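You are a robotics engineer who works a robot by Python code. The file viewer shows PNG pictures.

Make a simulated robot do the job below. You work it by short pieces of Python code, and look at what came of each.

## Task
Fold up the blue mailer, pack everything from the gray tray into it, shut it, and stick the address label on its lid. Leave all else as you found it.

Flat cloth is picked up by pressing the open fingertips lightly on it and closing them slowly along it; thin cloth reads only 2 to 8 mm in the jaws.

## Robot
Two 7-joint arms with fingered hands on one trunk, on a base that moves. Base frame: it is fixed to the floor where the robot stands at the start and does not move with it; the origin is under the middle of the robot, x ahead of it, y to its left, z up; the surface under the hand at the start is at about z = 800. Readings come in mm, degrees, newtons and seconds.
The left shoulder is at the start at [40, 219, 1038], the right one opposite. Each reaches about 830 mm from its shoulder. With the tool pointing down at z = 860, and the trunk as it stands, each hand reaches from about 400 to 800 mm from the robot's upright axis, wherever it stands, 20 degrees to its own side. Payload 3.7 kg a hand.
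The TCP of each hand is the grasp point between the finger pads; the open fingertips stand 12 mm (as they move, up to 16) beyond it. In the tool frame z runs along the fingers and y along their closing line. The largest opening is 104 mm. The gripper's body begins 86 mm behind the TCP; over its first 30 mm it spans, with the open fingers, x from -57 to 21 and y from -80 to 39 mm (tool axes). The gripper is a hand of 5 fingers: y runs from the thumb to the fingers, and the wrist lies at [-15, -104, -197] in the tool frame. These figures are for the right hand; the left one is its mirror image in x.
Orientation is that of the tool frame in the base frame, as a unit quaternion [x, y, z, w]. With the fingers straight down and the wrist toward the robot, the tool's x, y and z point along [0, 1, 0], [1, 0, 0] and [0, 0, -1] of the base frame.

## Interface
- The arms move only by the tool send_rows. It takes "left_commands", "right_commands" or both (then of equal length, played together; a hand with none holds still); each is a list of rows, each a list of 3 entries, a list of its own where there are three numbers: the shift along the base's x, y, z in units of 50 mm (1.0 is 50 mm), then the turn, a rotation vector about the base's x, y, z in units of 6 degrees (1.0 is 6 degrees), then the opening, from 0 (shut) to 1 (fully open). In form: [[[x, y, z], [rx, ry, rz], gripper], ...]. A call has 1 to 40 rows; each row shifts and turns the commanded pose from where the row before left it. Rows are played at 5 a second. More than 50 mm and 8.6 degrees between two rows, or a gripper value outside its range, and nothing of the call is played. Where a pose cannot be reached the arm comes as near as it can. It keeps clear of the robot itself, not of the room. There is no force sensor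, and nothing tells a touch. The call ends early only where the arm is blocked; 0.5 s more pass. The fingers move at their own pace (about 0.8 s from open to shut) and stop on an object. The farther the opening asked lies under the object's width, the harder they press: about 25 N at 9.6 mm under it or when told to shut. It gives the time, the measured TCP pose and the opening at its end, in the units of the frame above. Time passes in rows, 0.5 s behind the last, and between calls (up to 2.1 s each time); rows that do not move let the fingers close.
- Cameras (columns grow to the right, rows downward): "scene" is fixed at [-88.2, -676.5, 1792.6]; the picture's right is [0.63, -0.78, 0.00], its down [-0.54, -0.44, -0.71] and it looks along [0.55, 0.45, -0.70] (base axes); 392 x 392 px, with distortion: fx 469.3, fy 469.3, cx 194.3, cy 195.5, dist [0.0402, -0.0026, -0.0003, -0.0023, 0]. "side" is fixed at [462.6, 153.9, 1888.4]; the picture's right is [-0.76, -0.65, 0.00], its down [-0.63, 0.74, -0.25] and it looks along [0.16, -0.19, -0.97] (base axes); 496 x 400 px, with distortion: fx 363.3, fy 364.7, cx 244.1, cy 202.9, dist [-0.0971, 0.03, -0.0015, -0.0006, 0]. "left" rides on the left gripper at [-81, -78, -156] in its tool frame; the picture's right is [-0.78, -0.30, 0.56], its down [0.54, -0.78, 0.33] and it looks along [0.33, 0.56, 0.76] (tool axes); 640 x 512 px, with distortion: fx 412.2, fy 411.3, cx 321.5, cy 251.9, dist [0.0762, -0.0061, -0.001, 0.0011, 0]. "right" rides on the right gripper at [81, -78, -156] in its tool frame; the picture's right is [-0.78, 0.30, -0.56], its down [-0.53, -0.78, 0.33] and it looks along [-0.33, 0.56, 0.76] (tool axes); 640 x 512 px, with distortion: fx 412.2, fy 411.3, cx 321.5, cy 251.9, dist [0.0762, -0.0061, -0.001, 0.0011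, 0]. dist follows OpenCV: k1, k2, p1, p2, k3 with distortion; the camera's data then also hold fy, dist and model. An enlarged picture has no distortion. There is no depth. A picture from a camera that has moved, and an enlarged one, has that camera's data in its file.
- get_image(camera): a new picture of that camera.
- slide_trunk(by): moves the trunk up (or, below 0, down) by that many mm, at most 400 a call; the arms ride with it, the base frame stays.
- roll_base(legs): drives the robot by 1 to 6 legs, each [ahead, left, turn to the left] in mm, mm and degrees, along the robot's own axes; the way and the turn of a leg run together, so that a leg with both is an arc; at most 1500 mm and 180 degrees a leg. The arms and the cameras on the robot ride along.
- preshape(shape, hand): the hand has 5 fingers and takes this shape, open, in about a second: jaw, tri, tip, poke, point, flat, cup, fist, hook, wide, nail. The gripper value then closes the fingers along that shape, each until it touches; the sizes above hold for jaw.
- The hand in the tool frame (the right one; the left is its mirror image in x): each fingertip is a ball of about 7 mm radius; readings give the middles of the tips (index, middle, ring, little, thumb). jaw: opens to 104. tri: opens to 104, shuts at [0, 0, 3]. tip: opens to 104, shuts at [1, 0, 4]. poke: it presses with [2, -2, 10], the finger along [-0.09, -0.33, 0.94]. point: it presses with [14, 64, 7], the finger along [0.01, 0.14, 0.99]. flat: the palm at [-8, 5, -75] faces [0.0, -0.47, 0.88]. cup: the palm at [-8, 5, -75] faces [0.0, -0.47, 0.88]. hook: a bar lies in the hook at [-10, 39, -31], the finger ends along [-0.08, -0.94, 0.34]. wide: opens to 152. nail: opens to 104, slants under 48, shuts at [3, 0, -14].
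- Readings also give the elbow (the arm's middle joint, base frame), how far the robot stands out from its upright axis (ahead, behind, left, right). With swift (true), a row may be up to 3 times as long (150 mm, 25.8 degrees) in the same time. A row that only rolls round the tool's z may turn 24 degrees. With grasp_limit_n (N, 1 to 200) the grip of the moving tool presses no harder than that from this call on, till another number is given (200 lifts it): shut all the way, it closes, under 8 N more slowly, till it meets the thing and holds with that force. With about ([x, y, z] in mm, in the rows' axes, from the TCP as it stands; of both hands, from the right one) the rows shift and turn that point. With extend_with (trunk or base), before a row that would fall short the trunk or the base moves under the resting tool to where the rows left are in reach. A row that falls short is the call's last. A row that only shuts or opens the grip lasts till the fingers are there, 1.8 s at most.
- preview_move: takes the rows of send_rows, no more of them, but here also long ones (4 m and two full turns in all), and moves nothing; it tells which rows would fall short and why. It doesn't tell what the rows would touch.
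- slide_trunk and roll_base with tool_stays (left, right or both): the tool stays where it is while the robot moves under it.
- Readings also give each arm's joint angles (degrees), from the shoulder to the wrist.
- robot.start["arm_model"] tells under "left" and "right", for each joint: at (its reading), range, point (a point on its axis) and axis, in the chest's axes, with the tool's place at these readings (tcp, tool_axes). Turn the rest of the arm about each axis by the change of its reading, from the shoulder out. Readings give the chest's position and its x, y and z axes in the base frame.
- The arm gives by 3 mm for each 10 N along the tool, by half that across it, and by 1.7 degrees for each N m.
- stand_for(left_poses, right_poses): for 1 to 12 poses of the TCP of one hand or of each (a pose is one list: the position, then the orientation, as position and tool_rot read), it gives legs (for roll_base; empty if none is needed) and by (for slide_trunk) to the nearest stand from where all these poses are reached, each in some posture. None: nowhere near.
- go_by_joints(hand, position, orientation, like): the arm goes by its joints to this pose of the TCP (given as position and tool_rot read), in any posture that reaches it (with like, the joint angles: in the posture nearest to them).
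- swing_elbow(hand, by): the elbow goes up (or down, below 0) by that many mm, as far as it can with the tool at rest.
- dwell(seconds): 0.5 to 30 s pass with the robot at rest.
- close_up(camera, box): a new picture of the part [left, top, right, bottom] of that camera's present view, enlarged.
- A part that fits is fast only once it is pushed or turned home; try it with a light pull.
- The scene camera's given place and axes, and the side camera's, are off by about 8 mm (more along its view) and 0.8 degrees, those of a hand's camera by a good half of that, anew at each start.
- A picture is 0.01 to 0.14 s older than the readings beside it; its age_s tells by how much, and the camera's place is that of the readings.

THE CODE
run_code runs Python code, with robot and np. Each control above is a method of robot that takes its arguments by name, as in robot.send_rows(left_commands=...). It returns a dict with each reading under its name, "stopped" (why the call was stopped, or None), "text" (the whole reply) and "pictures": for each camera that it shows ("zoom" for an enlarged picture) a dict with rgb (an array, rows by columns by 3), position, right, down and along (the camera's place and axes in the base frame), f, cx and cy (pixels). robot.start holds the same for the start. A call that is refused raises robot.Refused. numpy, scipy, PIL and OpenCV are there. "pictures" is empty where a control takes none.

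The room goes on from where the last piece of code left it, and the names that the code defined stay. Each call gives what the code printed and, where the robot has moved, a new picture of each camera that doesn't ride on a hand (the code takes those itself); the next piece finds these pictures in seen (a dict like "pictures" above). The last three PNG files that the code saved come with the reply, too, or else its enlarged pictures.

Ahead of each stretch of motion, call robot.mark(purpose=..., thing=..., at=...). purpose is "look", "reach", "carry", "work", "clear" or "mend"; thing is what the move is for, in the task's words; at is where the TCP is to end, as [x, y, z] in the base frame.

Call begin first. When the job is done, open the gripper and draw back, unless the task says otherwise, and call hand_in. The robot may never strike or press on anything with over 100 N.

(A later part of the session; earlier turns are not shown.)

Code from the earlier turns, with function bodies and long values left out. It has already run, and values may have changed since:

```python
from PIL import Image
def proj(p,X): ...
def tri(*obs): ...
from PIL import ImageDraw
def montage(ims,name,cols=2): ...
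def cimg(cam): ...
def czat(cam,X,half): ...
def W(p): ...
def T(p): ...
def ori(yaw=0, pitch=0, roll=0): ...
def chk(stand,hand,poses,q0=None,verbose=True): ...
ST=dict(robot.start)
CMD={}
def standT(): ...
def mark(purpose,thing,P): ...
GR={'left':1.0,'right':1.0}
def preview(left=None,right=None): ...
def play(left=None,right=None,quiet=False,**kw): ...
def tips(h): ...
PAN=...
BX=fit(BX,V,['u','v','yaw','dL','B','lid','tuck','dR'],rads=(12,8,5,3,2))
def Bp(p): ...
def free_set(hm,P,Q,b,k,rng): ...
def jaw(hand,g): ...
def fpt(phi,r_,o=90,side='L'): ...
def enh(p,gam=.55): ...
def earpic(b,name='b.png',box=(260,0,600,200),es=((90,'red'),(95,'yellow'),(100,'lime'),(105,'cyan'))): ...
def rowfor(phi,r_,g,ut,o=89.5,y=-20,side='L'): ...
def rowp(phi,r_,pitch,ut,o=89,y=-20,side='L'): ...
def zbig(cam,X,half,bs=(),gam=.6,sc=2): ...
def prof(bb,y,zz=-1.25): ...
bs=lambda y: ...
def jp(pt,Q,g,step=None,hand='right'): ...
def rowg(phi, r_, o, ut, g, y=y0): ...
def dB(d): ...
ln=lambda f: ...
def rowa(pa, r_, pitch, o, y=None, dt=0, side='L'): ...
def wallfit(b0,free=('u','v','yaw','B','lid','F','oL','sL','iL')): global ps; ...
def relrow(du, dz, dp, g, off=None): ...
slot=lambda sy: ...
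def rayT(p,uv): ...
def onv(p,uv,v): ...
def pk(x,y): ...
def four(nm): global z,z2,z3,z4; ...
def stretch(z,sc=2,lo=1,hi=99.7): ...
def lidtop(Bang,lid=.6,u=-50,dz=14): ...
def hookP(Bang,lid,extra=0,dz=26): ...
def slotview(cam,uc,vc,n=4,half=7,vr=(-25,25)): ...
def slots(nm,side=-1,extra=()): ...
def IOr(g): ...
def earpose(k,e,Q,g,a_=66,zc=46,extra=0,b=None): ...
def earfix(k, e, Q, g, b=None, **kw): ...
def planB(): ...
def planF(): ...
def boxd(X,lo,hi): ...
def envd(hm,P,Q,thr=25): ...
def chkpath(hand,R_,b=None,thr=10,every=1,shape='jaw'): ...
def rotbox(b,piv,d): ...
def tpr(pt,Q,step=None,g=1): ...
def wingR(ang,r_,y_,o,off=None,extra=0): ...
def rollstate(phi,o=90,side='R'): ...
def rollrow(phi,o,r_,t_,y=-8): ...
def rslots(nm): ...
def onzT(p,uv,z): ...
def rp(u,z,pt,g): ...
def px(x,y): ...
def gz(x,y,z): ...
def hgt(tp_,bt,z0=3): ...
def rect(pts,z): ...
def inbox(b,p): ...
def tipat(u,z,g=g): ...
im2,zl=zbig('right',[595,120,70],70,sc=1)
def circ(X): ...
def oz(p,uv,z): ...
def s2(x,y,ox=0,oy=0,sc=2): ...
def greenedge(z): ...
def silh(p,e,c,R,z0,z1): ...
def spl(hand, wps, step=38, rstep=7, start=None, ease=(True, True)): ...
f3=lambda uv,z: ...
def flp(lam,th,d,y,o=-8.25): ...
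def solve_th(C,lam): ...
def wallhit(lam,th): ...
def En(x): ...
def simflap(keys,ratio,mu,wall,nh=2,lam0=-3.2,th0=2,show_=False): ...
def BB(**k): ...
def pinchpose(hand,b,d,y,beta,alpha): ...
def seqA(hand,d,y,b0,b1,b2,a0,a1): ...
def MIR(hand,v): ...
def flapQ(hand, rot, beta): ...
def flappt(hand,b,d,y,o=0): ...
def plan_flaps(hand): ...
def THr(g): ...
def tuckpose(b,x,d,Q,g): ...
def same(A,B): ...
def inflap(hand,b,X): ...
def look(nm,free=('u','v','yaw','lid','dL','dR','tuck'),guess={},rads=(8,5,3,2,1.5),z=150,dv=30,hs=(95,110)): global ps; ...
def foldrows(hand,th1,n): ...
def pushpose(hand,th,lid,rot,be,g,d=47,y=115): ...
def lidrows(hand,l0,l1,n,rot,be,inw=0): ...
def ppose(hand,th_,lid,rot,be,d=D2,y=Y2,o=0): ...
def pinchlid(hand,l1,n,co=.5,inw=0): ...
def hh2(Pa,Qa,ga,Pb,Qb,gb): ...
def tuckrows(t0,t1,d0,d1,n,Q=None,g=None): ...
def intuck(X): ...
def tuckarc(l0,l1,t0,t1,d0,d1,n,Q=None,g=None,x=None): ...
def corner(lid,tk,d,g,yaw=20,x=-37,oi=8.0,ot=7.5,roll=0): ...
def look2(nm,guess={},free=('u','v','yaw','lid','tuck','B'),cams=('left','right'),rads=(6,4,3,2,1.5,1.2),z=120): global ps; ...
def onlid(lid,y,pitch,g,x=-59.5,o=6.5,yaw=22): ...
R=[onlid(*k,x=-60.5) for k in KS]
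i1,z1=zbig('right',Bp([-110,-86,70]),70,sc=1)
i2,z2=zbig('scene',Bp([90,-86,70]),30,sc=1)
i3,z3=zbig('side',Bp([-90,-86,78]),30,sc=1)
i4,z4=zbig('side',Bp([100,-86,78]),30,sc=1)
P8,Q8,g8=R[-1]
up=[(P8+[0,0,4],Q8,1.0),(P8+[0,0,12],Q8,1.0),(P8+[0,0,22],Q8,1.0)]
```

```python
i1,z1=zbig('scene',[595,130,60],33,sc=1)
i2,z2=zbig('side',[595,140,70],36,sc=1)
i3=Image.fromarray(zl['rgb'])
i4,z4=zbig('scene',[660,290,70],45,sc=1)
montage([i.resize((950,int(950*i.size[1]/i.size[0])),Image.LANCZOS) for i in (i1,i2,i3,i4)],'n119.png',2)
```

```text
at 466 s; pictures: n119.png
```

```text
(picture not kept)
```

```python
for k in ('lid','tuck','dL'): print(k,np.round(PAN[k][1],1).tolist() if not isinstance(PAN[k][1],list) else np.round(np.array(PAN[k][1]),1).tolist(),PAN[k][2])
LB=np.array([[552.8,80.7,75],[628.7,75.3,75],[636.5,189.4,75],[560.3,194.4,75]])
lx=(LB[1]-LB[0]+LB[2]-LB[3]); lx/=np.linalg.norm(lx); ly=np.array([-lx[1],lx[0],0]); LC=LB.mean(0)
print(lx,LC)
Qg=ori(28,58); Pg=LC+lx*6+ly*(-57+11)+[0,0,3]
fw=np.array([-np.sin(np.radians(28)),np.cos(np.radians(28)),0])
Ppre=Pg-fw*42+[0,0,2]
R=spl('right',[(np.array([440,-105,150.]),ori(20,18),.7,50),(Ppre+[-5,-25,70],ori(28,52),.36,50),(Ppre,Qg,.36)],step=40,rstep=7.5,ease=(True,True))
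chkpath('right',R,thr=30)
chkpath('right',[(Pg,Qg,.36),(Pg,Qg,0.03)],thr=40)
pv=preview(right=R+[(Pg,Qg,.36)]); print(pv['text'][:600])
print(ST['right_joints'] if 'right_joints' in ST else list(ST.keys()))
chk(standT(),'right',[('pre',(Ppre,Qg)),('pick',(Pg,Qg)),('lift',(Pg+[-30,-40,90],Qg)),('place',(Bp([6,-46,98]),ori(26.6,58)))],q0=np.array([83, 7, -86, 86, 50, -75, 63.]))
print(min(hh2(*CMD['left'],GR['left'],*r_)[0] if isinstance(hh2(*CMD['left'],GR['left'],*r_),tuple) else 0 for r_ in R), hh2(*CMD['left'],GR['left'],*R[0]))
```

```text
lid [[-121.5, 163.5], [121.5, 163.5], [121.5, 331.0], [-121.5, 331.0]] (0, 163.5)
tuck [[-116.5, 331.0], [116.5, 331.0], [116.5, 383.0], [115.0, 391.0], [111.0, 397.0], [104.0, 401.5], [96.0, 403.0], [-96.0, 403.0], [-104.0, 401.5], [-111.0, 397.0], [-115.0, 391.0], [-116.5, 383.0]] (0, 331)
dL [[-121.5, 166.0], [-132.0, 167.5], [-144.0, 173.0], [-155.0, 182.0], [-166.0, 196.0], [-178.0, 214.0], [-190.0, 237.0], [-190.0, 300.0], [-121.5, 324.0]] (-121.5, 0)
[ 0.99767052 -0.06821679  0.        ] [594.575 134.95   75.   ]
[-38. -63. 116.] [17.  4.  0.] 0.94 ['thumb/F- 28'] []
[-21. -55. 129.] [18.  9.  0.] 0.85 [] []
[  6. -40. 143.] [20. 16.  0.] 0.73 [] []
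[ 30. -22. 149.] [21. 23.  0.] 0.65 [] []
[ 57.   3. 150.] [22. 29.  0.] 0.59 [] []
[ 85.  28. 150.] [24. 35.  1.] 0.53 [] []
[112.  53. 150.] [25. 41.  0.] 0.47 [] []
[139.  78. 149.] [27. 47.  0.] 0.41 [] []
[156.  98. 139.] [28. 53. -0.] 0.36 [] []
[166. 114. 117.] [28. 55.  0.] 0.36 [] []
[167. 121.  99.] [28. 56.  0.] 0.36 [] []
[168. 125.  88.] [28. 57.  0.] 0.36 [] ['middle/label 23']
[168. 128.  80.] [28. 58. -0.] 0.36 [] ['middle/label 15']
[145. 163.  78.] [28. 58.  0.] 0.36 ['thumb/B- 37', 'cam/lid- 35', 'thumb/eBR- 37', 'cam/eFR- 27', 'thumb/oR- 33', 'cam/oR- 23', 'thumb/sR- 35', 'cam/sR- 23', 'cam/iR+ 29', 'cam/dR- 35'] ['thumb/label 5', 'thumb/disp 9']
[145. 163.  78.] [28. 58.  0.] 0.03 ['thumb/B- 37', 'cam/lid- 35', 'thumb/eBR- 38', 'cam/eFR- 27', 'thumb/oR- 34', 'cam/oR- 23', 'thumb/sR- 35', 'cam/sR- 23', 'cam/iR+ 29', 'cam/dR- 35'] ['thumb/label -7', 'thumb/disp 1']
preview 14 every row is in reach
right fingertips at the last pose, as now bent (base frame): [[566.0, -385.0, 926.0], [570.0, -401.0, 926.0], [568.0, -419.0, 928.0], [552.0, -436.0, 934.0], [504.0, -398.0, 826.0]]
every row is in reach
right fingertips at the last pose, as now bent (base frame): [[566.0, -385.0, 926.0], [570.0, -401.0, 926.0], [568.0, -419.0, 928.0], [552.0, -436.0, 934.0], [504.0, -398.0, 826.0]]
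['stopped', 'text', 'time_s', 'left_position', 'left_tool_rot', 'left_gripper_width', 'left_shape', 'left_fingertips', 'left_joint angles', 'left_elbow', 'right_position', 'right_tool_rot', 'right_gripper_width', 'right_shape', 'right_fingertips', 'right_joint angles', 'right_elbow', 'trunk travel left (down, up)', 'robot x, y, heading', 'stands out', 'chest position', 'chest axes', 'pictures', 'arm_model', "left joints allow a turn about the tool's z of", "right joints allow a turn about the tool's z of", 'stopped in row 6 (left hand)']
right pre err 0.0 margin 44 [ 40.  21. -33.  60. -33.  16.  69.] elbow [ 244. -324. -217.] wrist [ 529. -258. -238.]
right pick err 0.0 margin 37 [ 47.  14. -32.  44. -30.  22.  62.] elbow [ 279. -283. -196.] wrist [ 566. -237. -240.]
right lift err 0.0 margin 51 [ 52.  28. -52.  75. -25.  -3.  79.] elbow [ 271. -356. -166.] wrist [ 524. -209. -150.]
right place err 0.0 margin 42 [ 26.  20. -52. 102. -42. -26.  72.] elbow [ 183. -312. -266.] wrist [ 361.  -83. -220.]
0 cam-cam 100
at 466 s; pictures: scene, side
```

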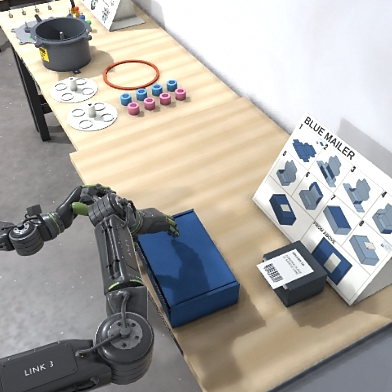

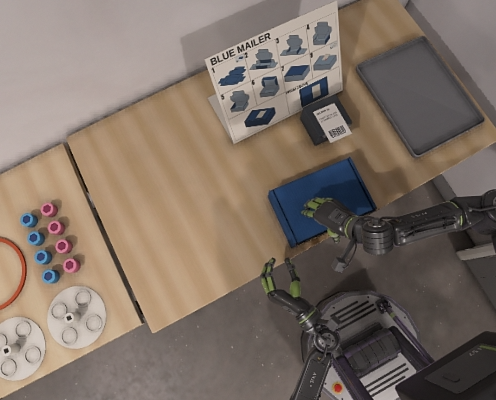

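```python
mark('reach','address label',Pg)
r=play(right=R)
pr=cimg('right'); zr=czat('right',W(Pg+[-5,10,0]),130); zs=czat('scene',W(Pg+[0,20,-5]),33); zd=czat('side',W(Pg+[0,30,0]),36)
def drawL(p,L,sc=1,col=(255,0,0)):
    im=Image.fromarray(enh(p,.7)['rgb']).resize((p['rgb'].shape[1]*sc,p['rgb'].shape[0]*sc),Image.LANCZOS); d=ImageDraw.Draw(im)
    for q in (proj(p,W(np.array(L)))+.5)*sc: d.ellipse([q[0]-3,q[1]-3,q[0]+3,q[1]+3],outline=col)
    for hn in ('left','right'):
        for q in (proj(p,W(tips(hn)))+.5)*sc: d.ellipse([q[0]-2,q[1]-2,q[0]+2,q[1]+2],outline=(0,255,0))
    return im
montage([drawL(pr,LB).resize((960,768),Image.LANCZOS),drawL(zr,LB).resize((960,768),Image.LANCZOS),drawL(zs,LB,2),drawL(zd,LB,2)],'n120.png',2)
print(ST['right_elbow'], T(np.array(ST['right_elbow'])))
```

```text
left P [ 231.1 -154.6  134.5] ypr [ 10.5  55.1 -75.6] w 24.0 jaw dev [0.9 0.9 0.7] 0.3deg q [0, 42, -30, 128, -49, -61, 154]
right P [617.6  51.6  80.6] ypr [28.1 57.8 -0.2] w 36.4 jaw dev [0.5 0.  0.6] 0.3deg q [41, 25, -39, 63, -19, 14, 60]
stand [ 454.2 -658.3   -2.5   93. ] t 469.0
[-17.6, -402.6, 920.5] [ 804.84967324 -423.64234832  120.5       ]
at 469 s; pictures: scene, side, n120.png
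```

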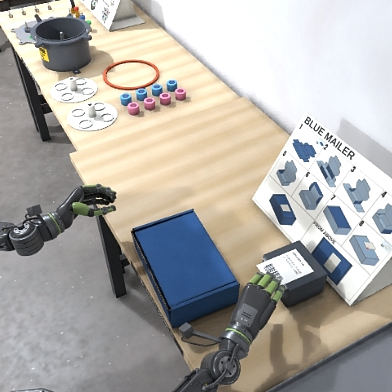

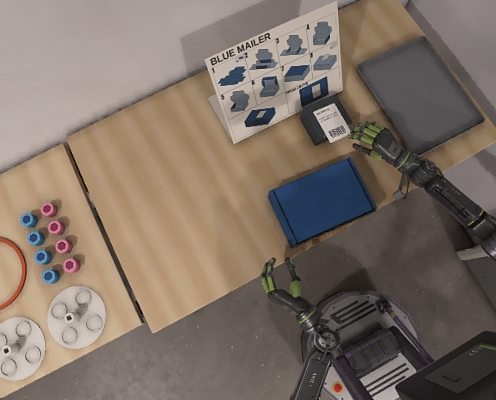

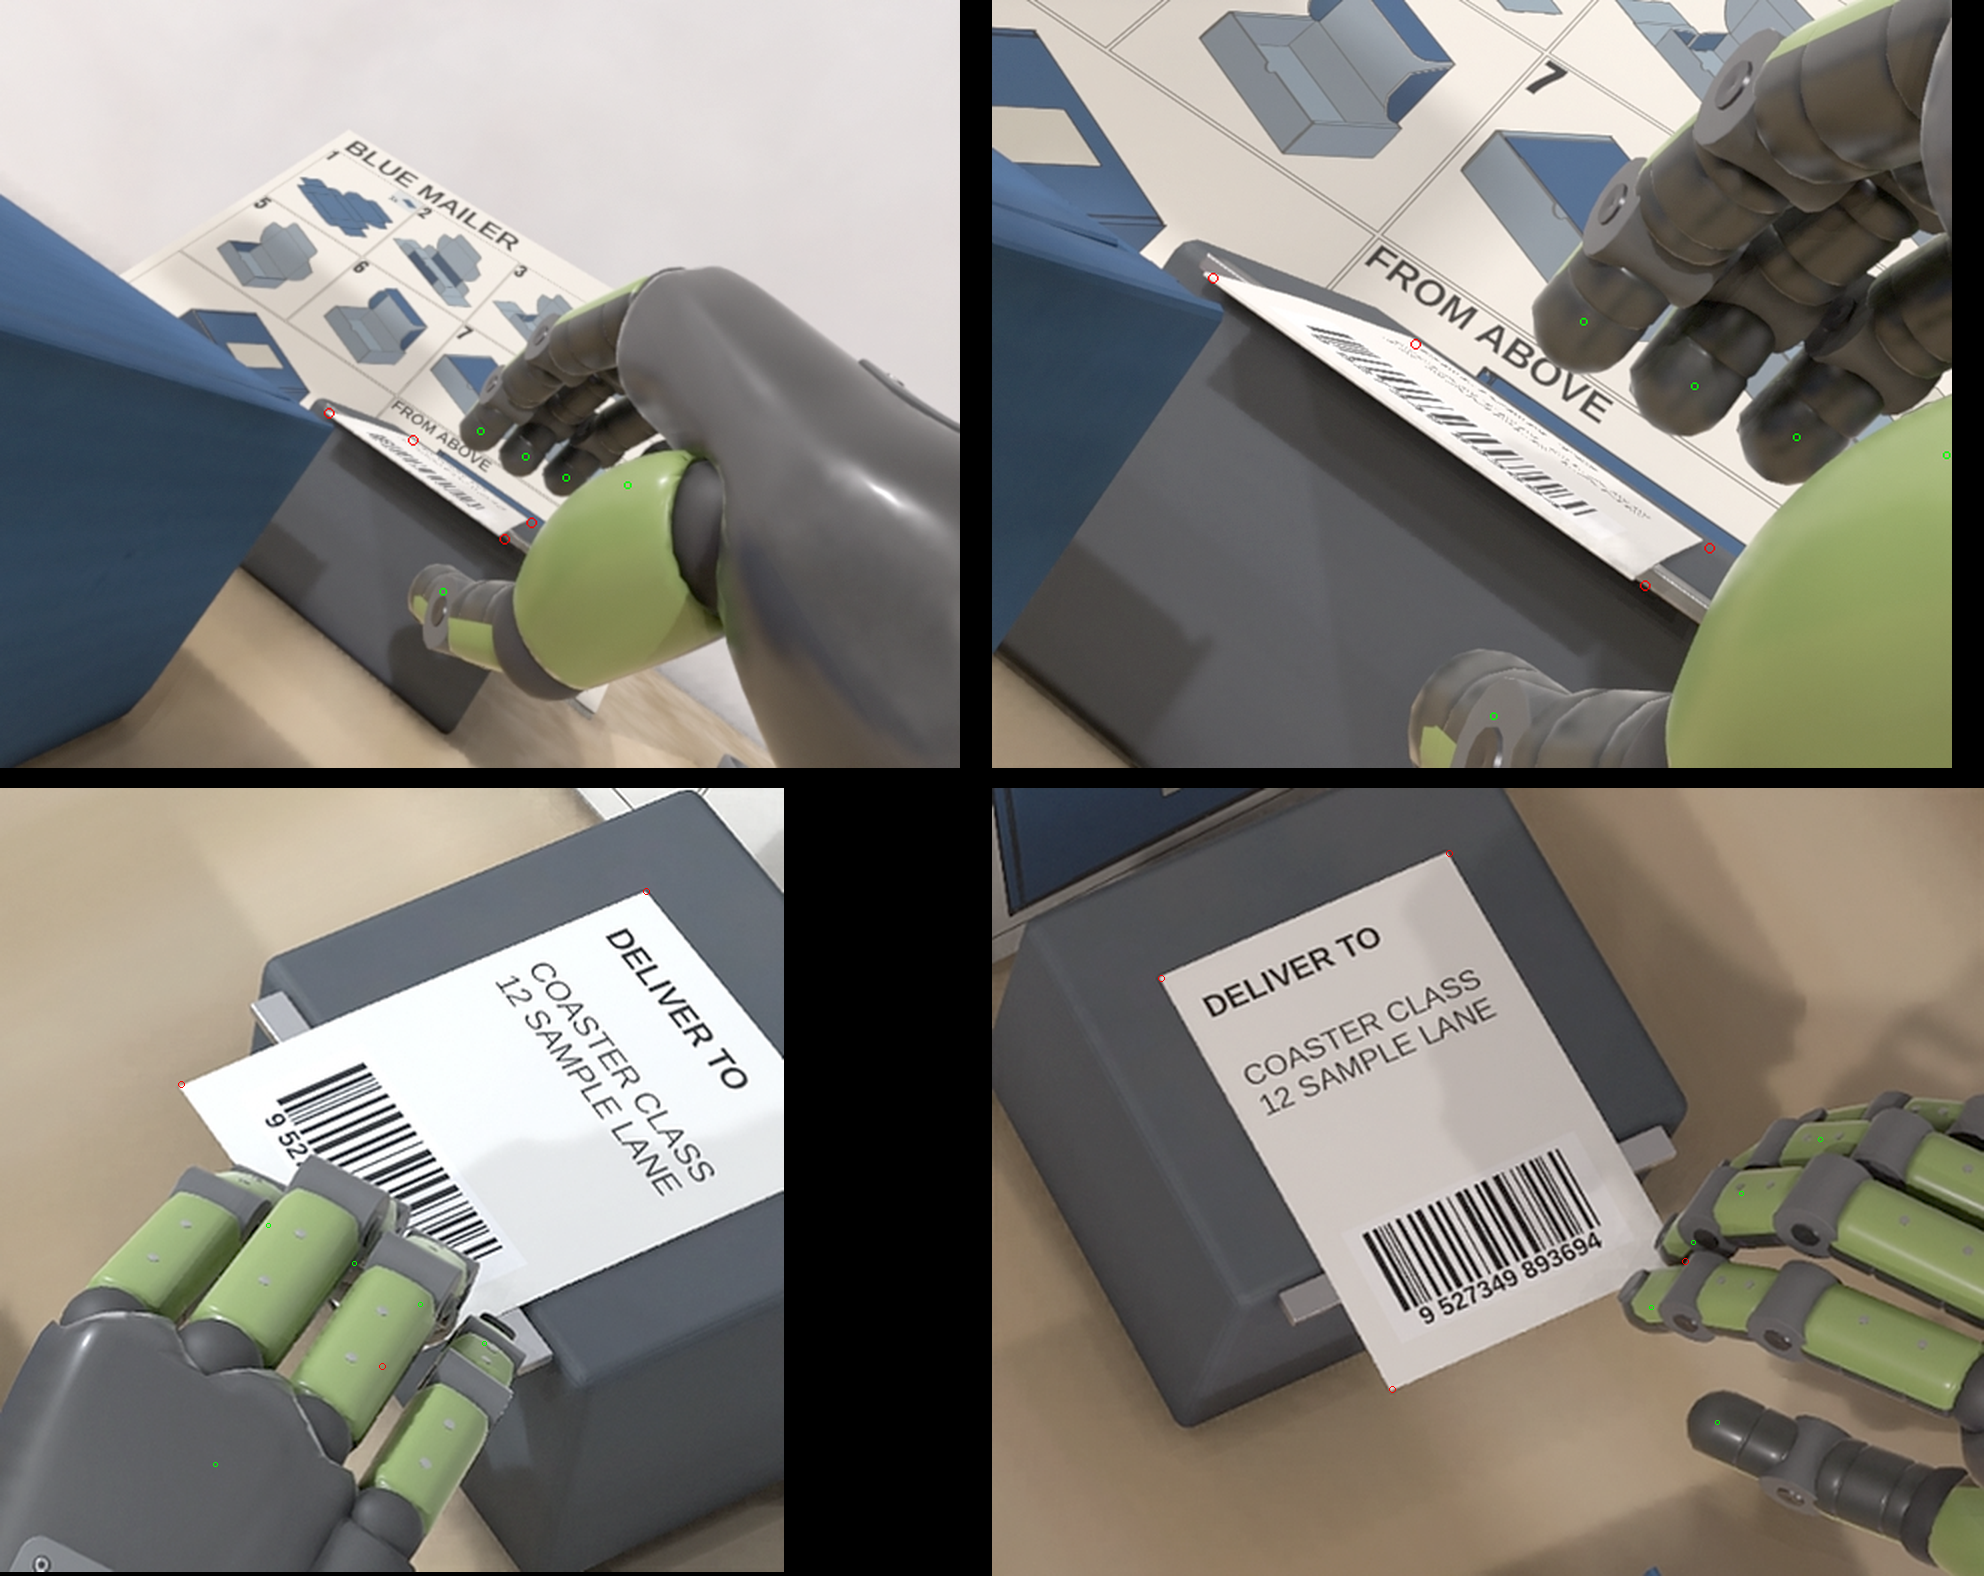

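```python
Pg2=Pg+[-1.5,0,-0.8]
R=[(Ppre+(Pg2-Ppre)*.45,Qg,.36),(Ppre+(Pg2-Ppre)*.82,Qg,.31),(Pg2,Qg,.26),(Pg2,Qg,.26),(Pg2,Qg,0.)]
mark('reach','address label',Pg2)
r=play(right=R,grasp_limit_n=8)
def lookL(nm,L,c,halfr=130,hs=36):
    global pr,zr,zs,zd
    pr=cimg('right'); zr=czat('right',W(c),halfr); zs=czat('scene',W(c),hs+6); zd=czat('side',W(c),hs)
    montage([drawL(pr,L).resize((960,768),Image.LANCZOS),drawL(zr,L).resize((960,768),Image.LANCZOS),drawL(zs,L,2),drawL(zd,L,2)],nm,2)
lookL('n121.png',LB,Pg+[0,25,0])
print(ST['right_fingertips'],tips('right').round(1))
```

```text
left P [ 230.7 -154.7  134.4] ypr [ 10.5  55.1 -75.6] w 24.0 jaw dev [0.5 0.8 0.6] 0.3deg q [0, 42, -30, 128, -49, -61, 154]
right P [596.7  88.4  78.4] ypr [28.2 58.2 -0.3] w 1.9 jaw dev [ 0.7 -0.2  1.2] 0.4deg q [48, 17, -38, 48, -20, 19, 57]
stand [ 454.2 -658.3   -2.5   93. ] t 471.7
[[6.2, 7.7, 4.2], [-11.0, 7.3, 3.6], [-27.6, 3.4, 0.1], [-41.1, 2.9, -12.0], [0.2, -6.8, 1.6]] [[587.6  92.2  82.7]
 [603.1  99.7  82.8]
 [620.1 103.1  81.4]
 [636.9 100.2  87.4]
 [597.6  86.4  71.8]]
at 472 s; pictures: scene, side, n121.png
```

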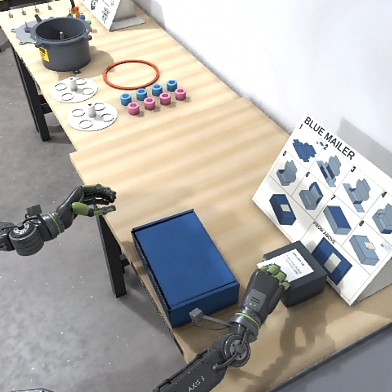

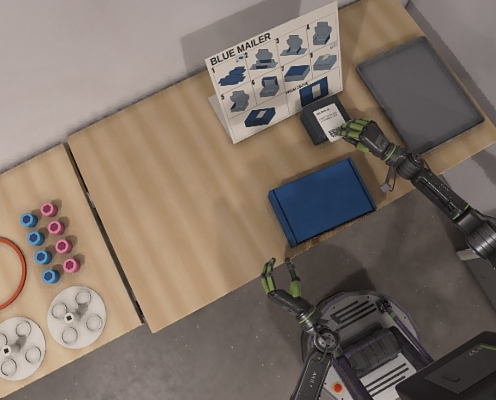

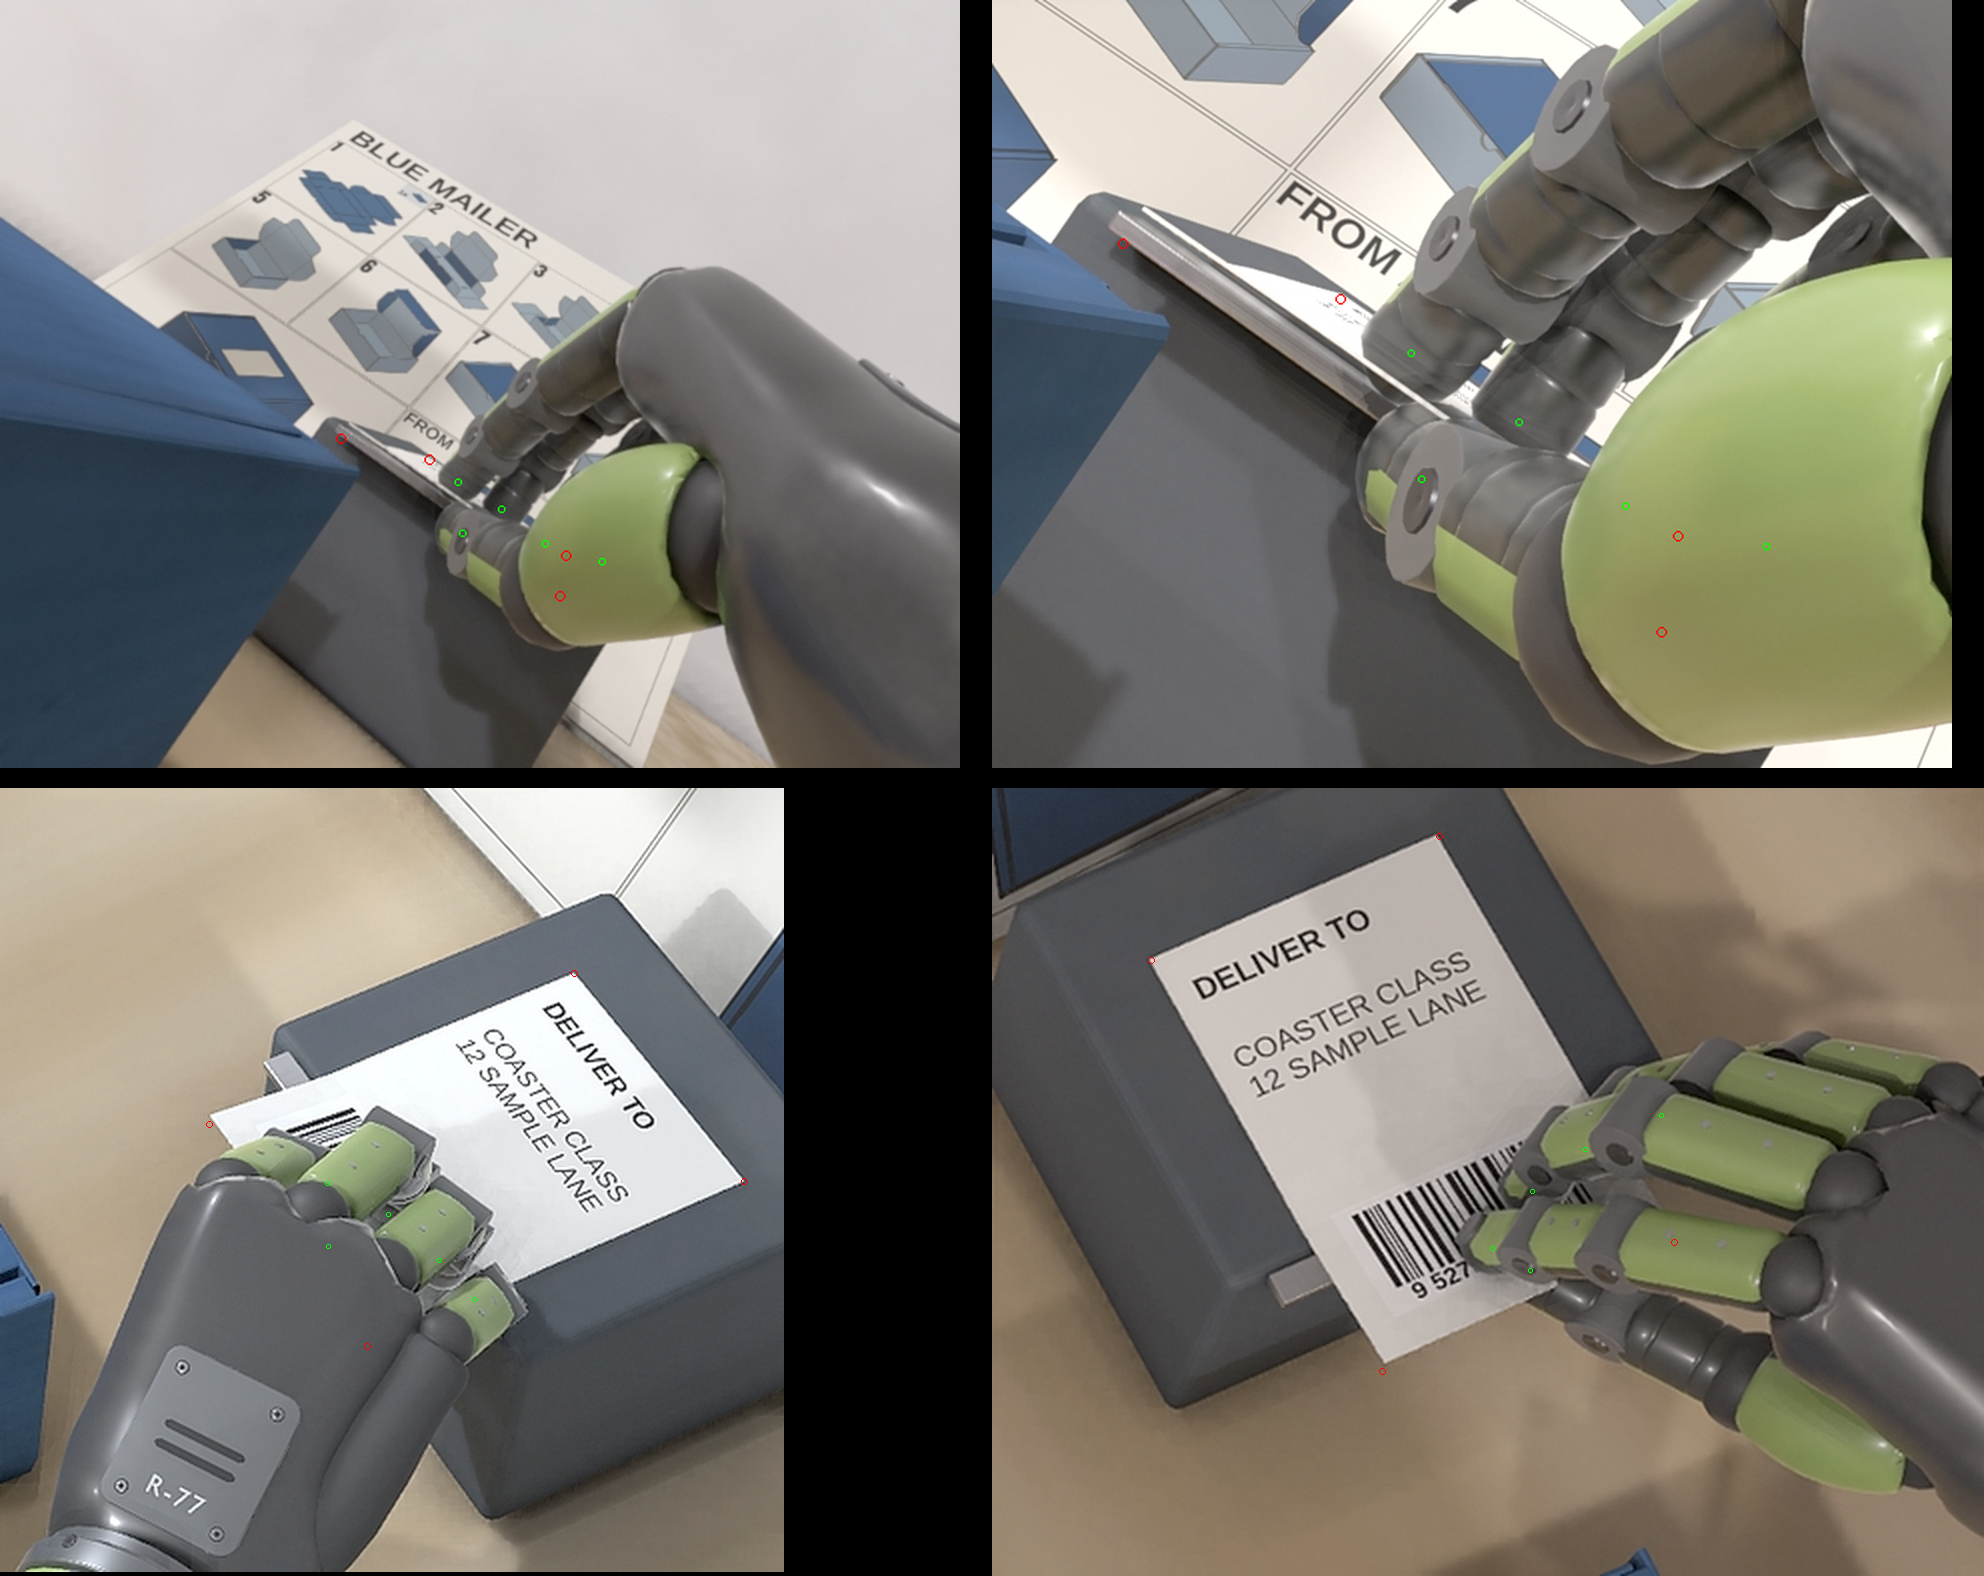

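```python
R=[(Pg2+[0,0,6],Qg,0.),(Pg2+[0,1,15],Qg,0.),(Pg2+[0,2,27],Qg,0.),(Pg2+[0,3,38],Qg,0.)]
mark('carry','address label',Bp([6,-46,98]))
r=play(right=R)
lookL('n122.png',LB,Pg+[0,35,20],halfr=150,hs=42)
print(ST['right_fingertips'],tips('right').round(1))
```

```text
left P [ 230.8 -154.6  134.2] ypr [ 10.5  55.1 -75.6] w 24.0 jaw dev [0.6 0.9 0.4] 0.3deg q [0, 42, -30, 128, -49, -61, 154]
right P [596.5  91.5 114.1] ypr [28.1 57.9 -0.2] w 0.0 jaw dev [ 0.6 -0.2 -1.1] 0.2deg q [51, 21, -44, 54, -19, 13, 63]
stand [ 454.2 -658.3   -2.5   93. ] t 473.0
[[6.0, 4.0, 3.8], [-11.1, 5.7, 2.9], [-27.8, 1.6, -2.0], [-41.1, 2.9, -12.0], [-0.3, -5.3, 2.3]] [[588.7  93.4 115.4]
 [603.7 101.5 117.4]
 [621.5 103.8 116.6]
 [636.8 103.2 123.1]
 [597.2  90.9 108.4]]
at 473 s; pictures: scene, side, n122.png
```

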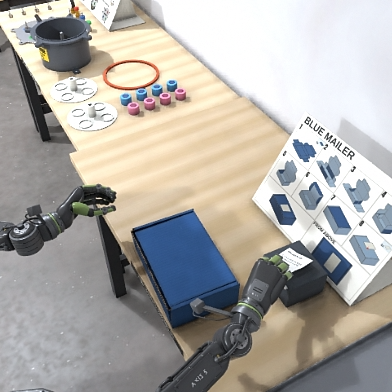

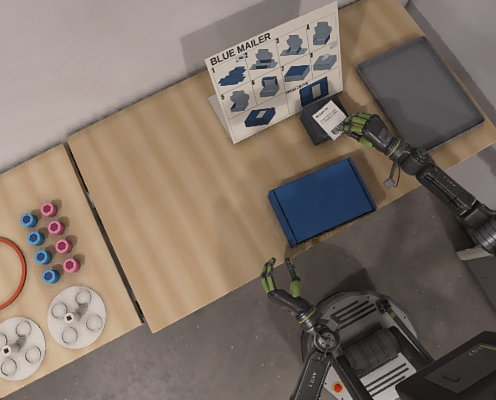

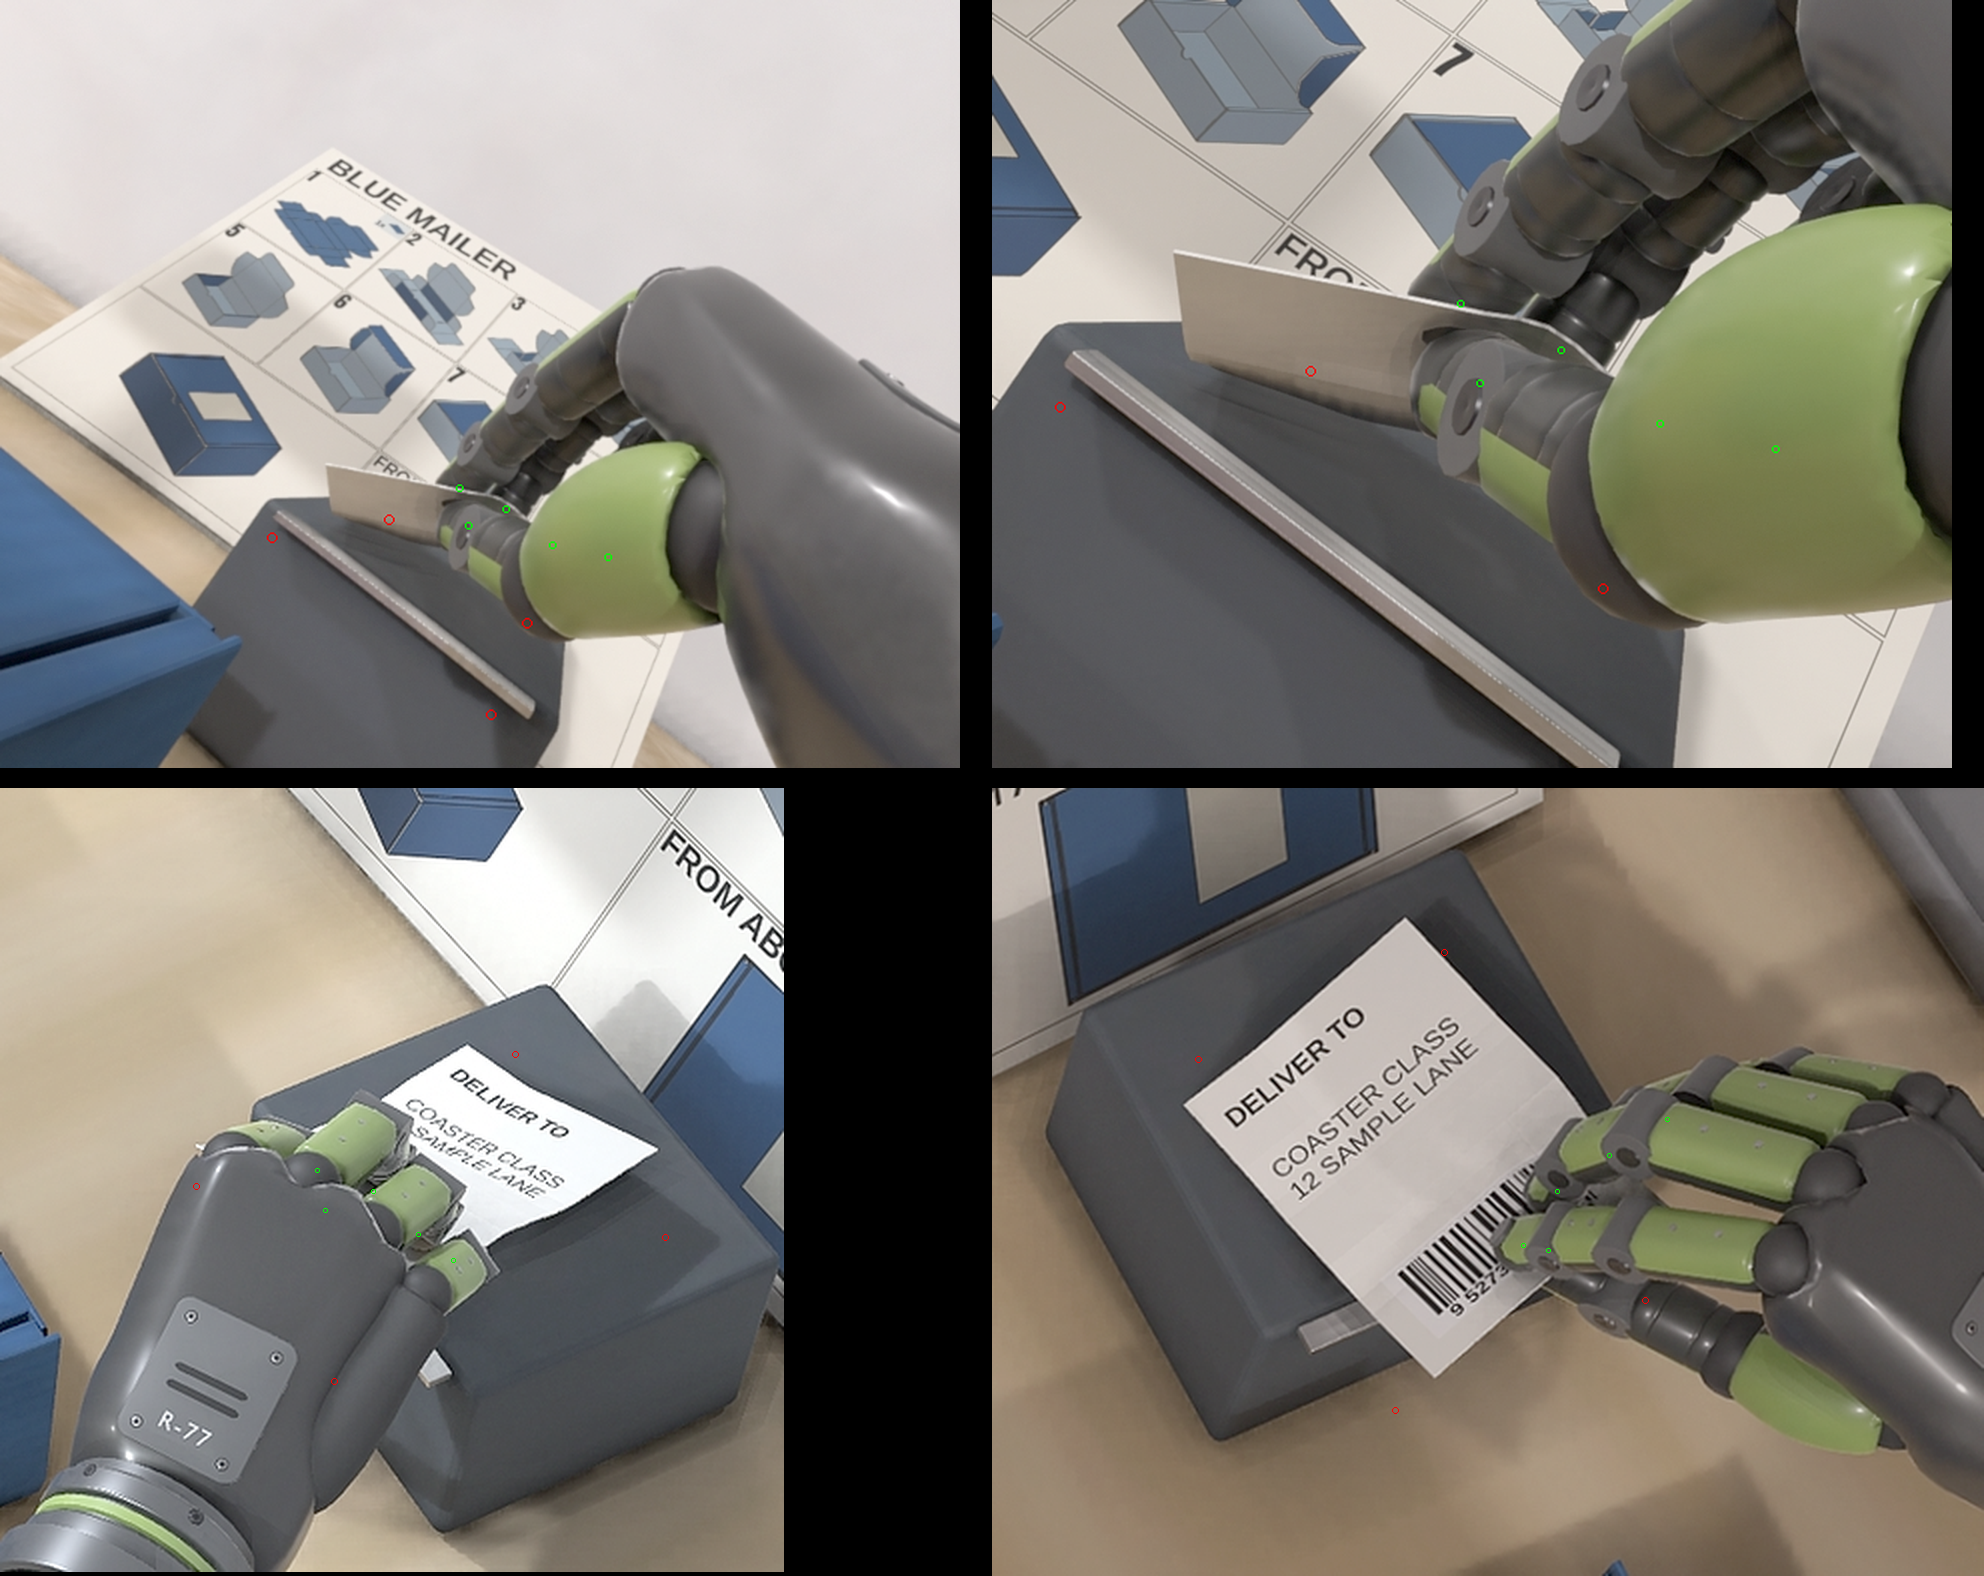

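```python
def px(x,y,sc): return ((x+.5)/sc-.5,(y+.5)/sc-.5)
cs={'BL':tri((zs,px(467,257,2)),(zd,px(192,317,2))),'BR':tri((zs,px(657,362,2)),(zd,px(414,130,2))),'FL':tri((zr,px(183,251,1.5)),(zd,px(443,588,2)))}
for k,(X,e) in cs.items(): print(k,T(X).round(1),np.round(e,1))
P_=lambda k:T(cs[k][0])
print(np.linalg.norm(P_('BL')-P_('BR')),np.linalg.norm(P_('BL')-P_('FL')))
i1,z1=zbig('scene',[590,140,105],22,sc=2); i2,z2=zbig('side',[590,135,105],26,sc=2); i3,z3=zbig('right',[590,100,110],70,sc=1); i4,z4=zbig('left',[590,120,105],60,sc=1)
montage([i1,i2,i3.resize((960,768)),i4.resize((960,768))],'n123.png',2)
```

```text
BL [549.8 184.3  74.6] [0.2 0.2]
BR [621.6 194.6  96.6] [0.4 0.4]
FL [555.2  76.8 101.5] [0.3 0.3]
75.81652176013647 110.89990710892931
at 473 s; pictures: n123.png
```

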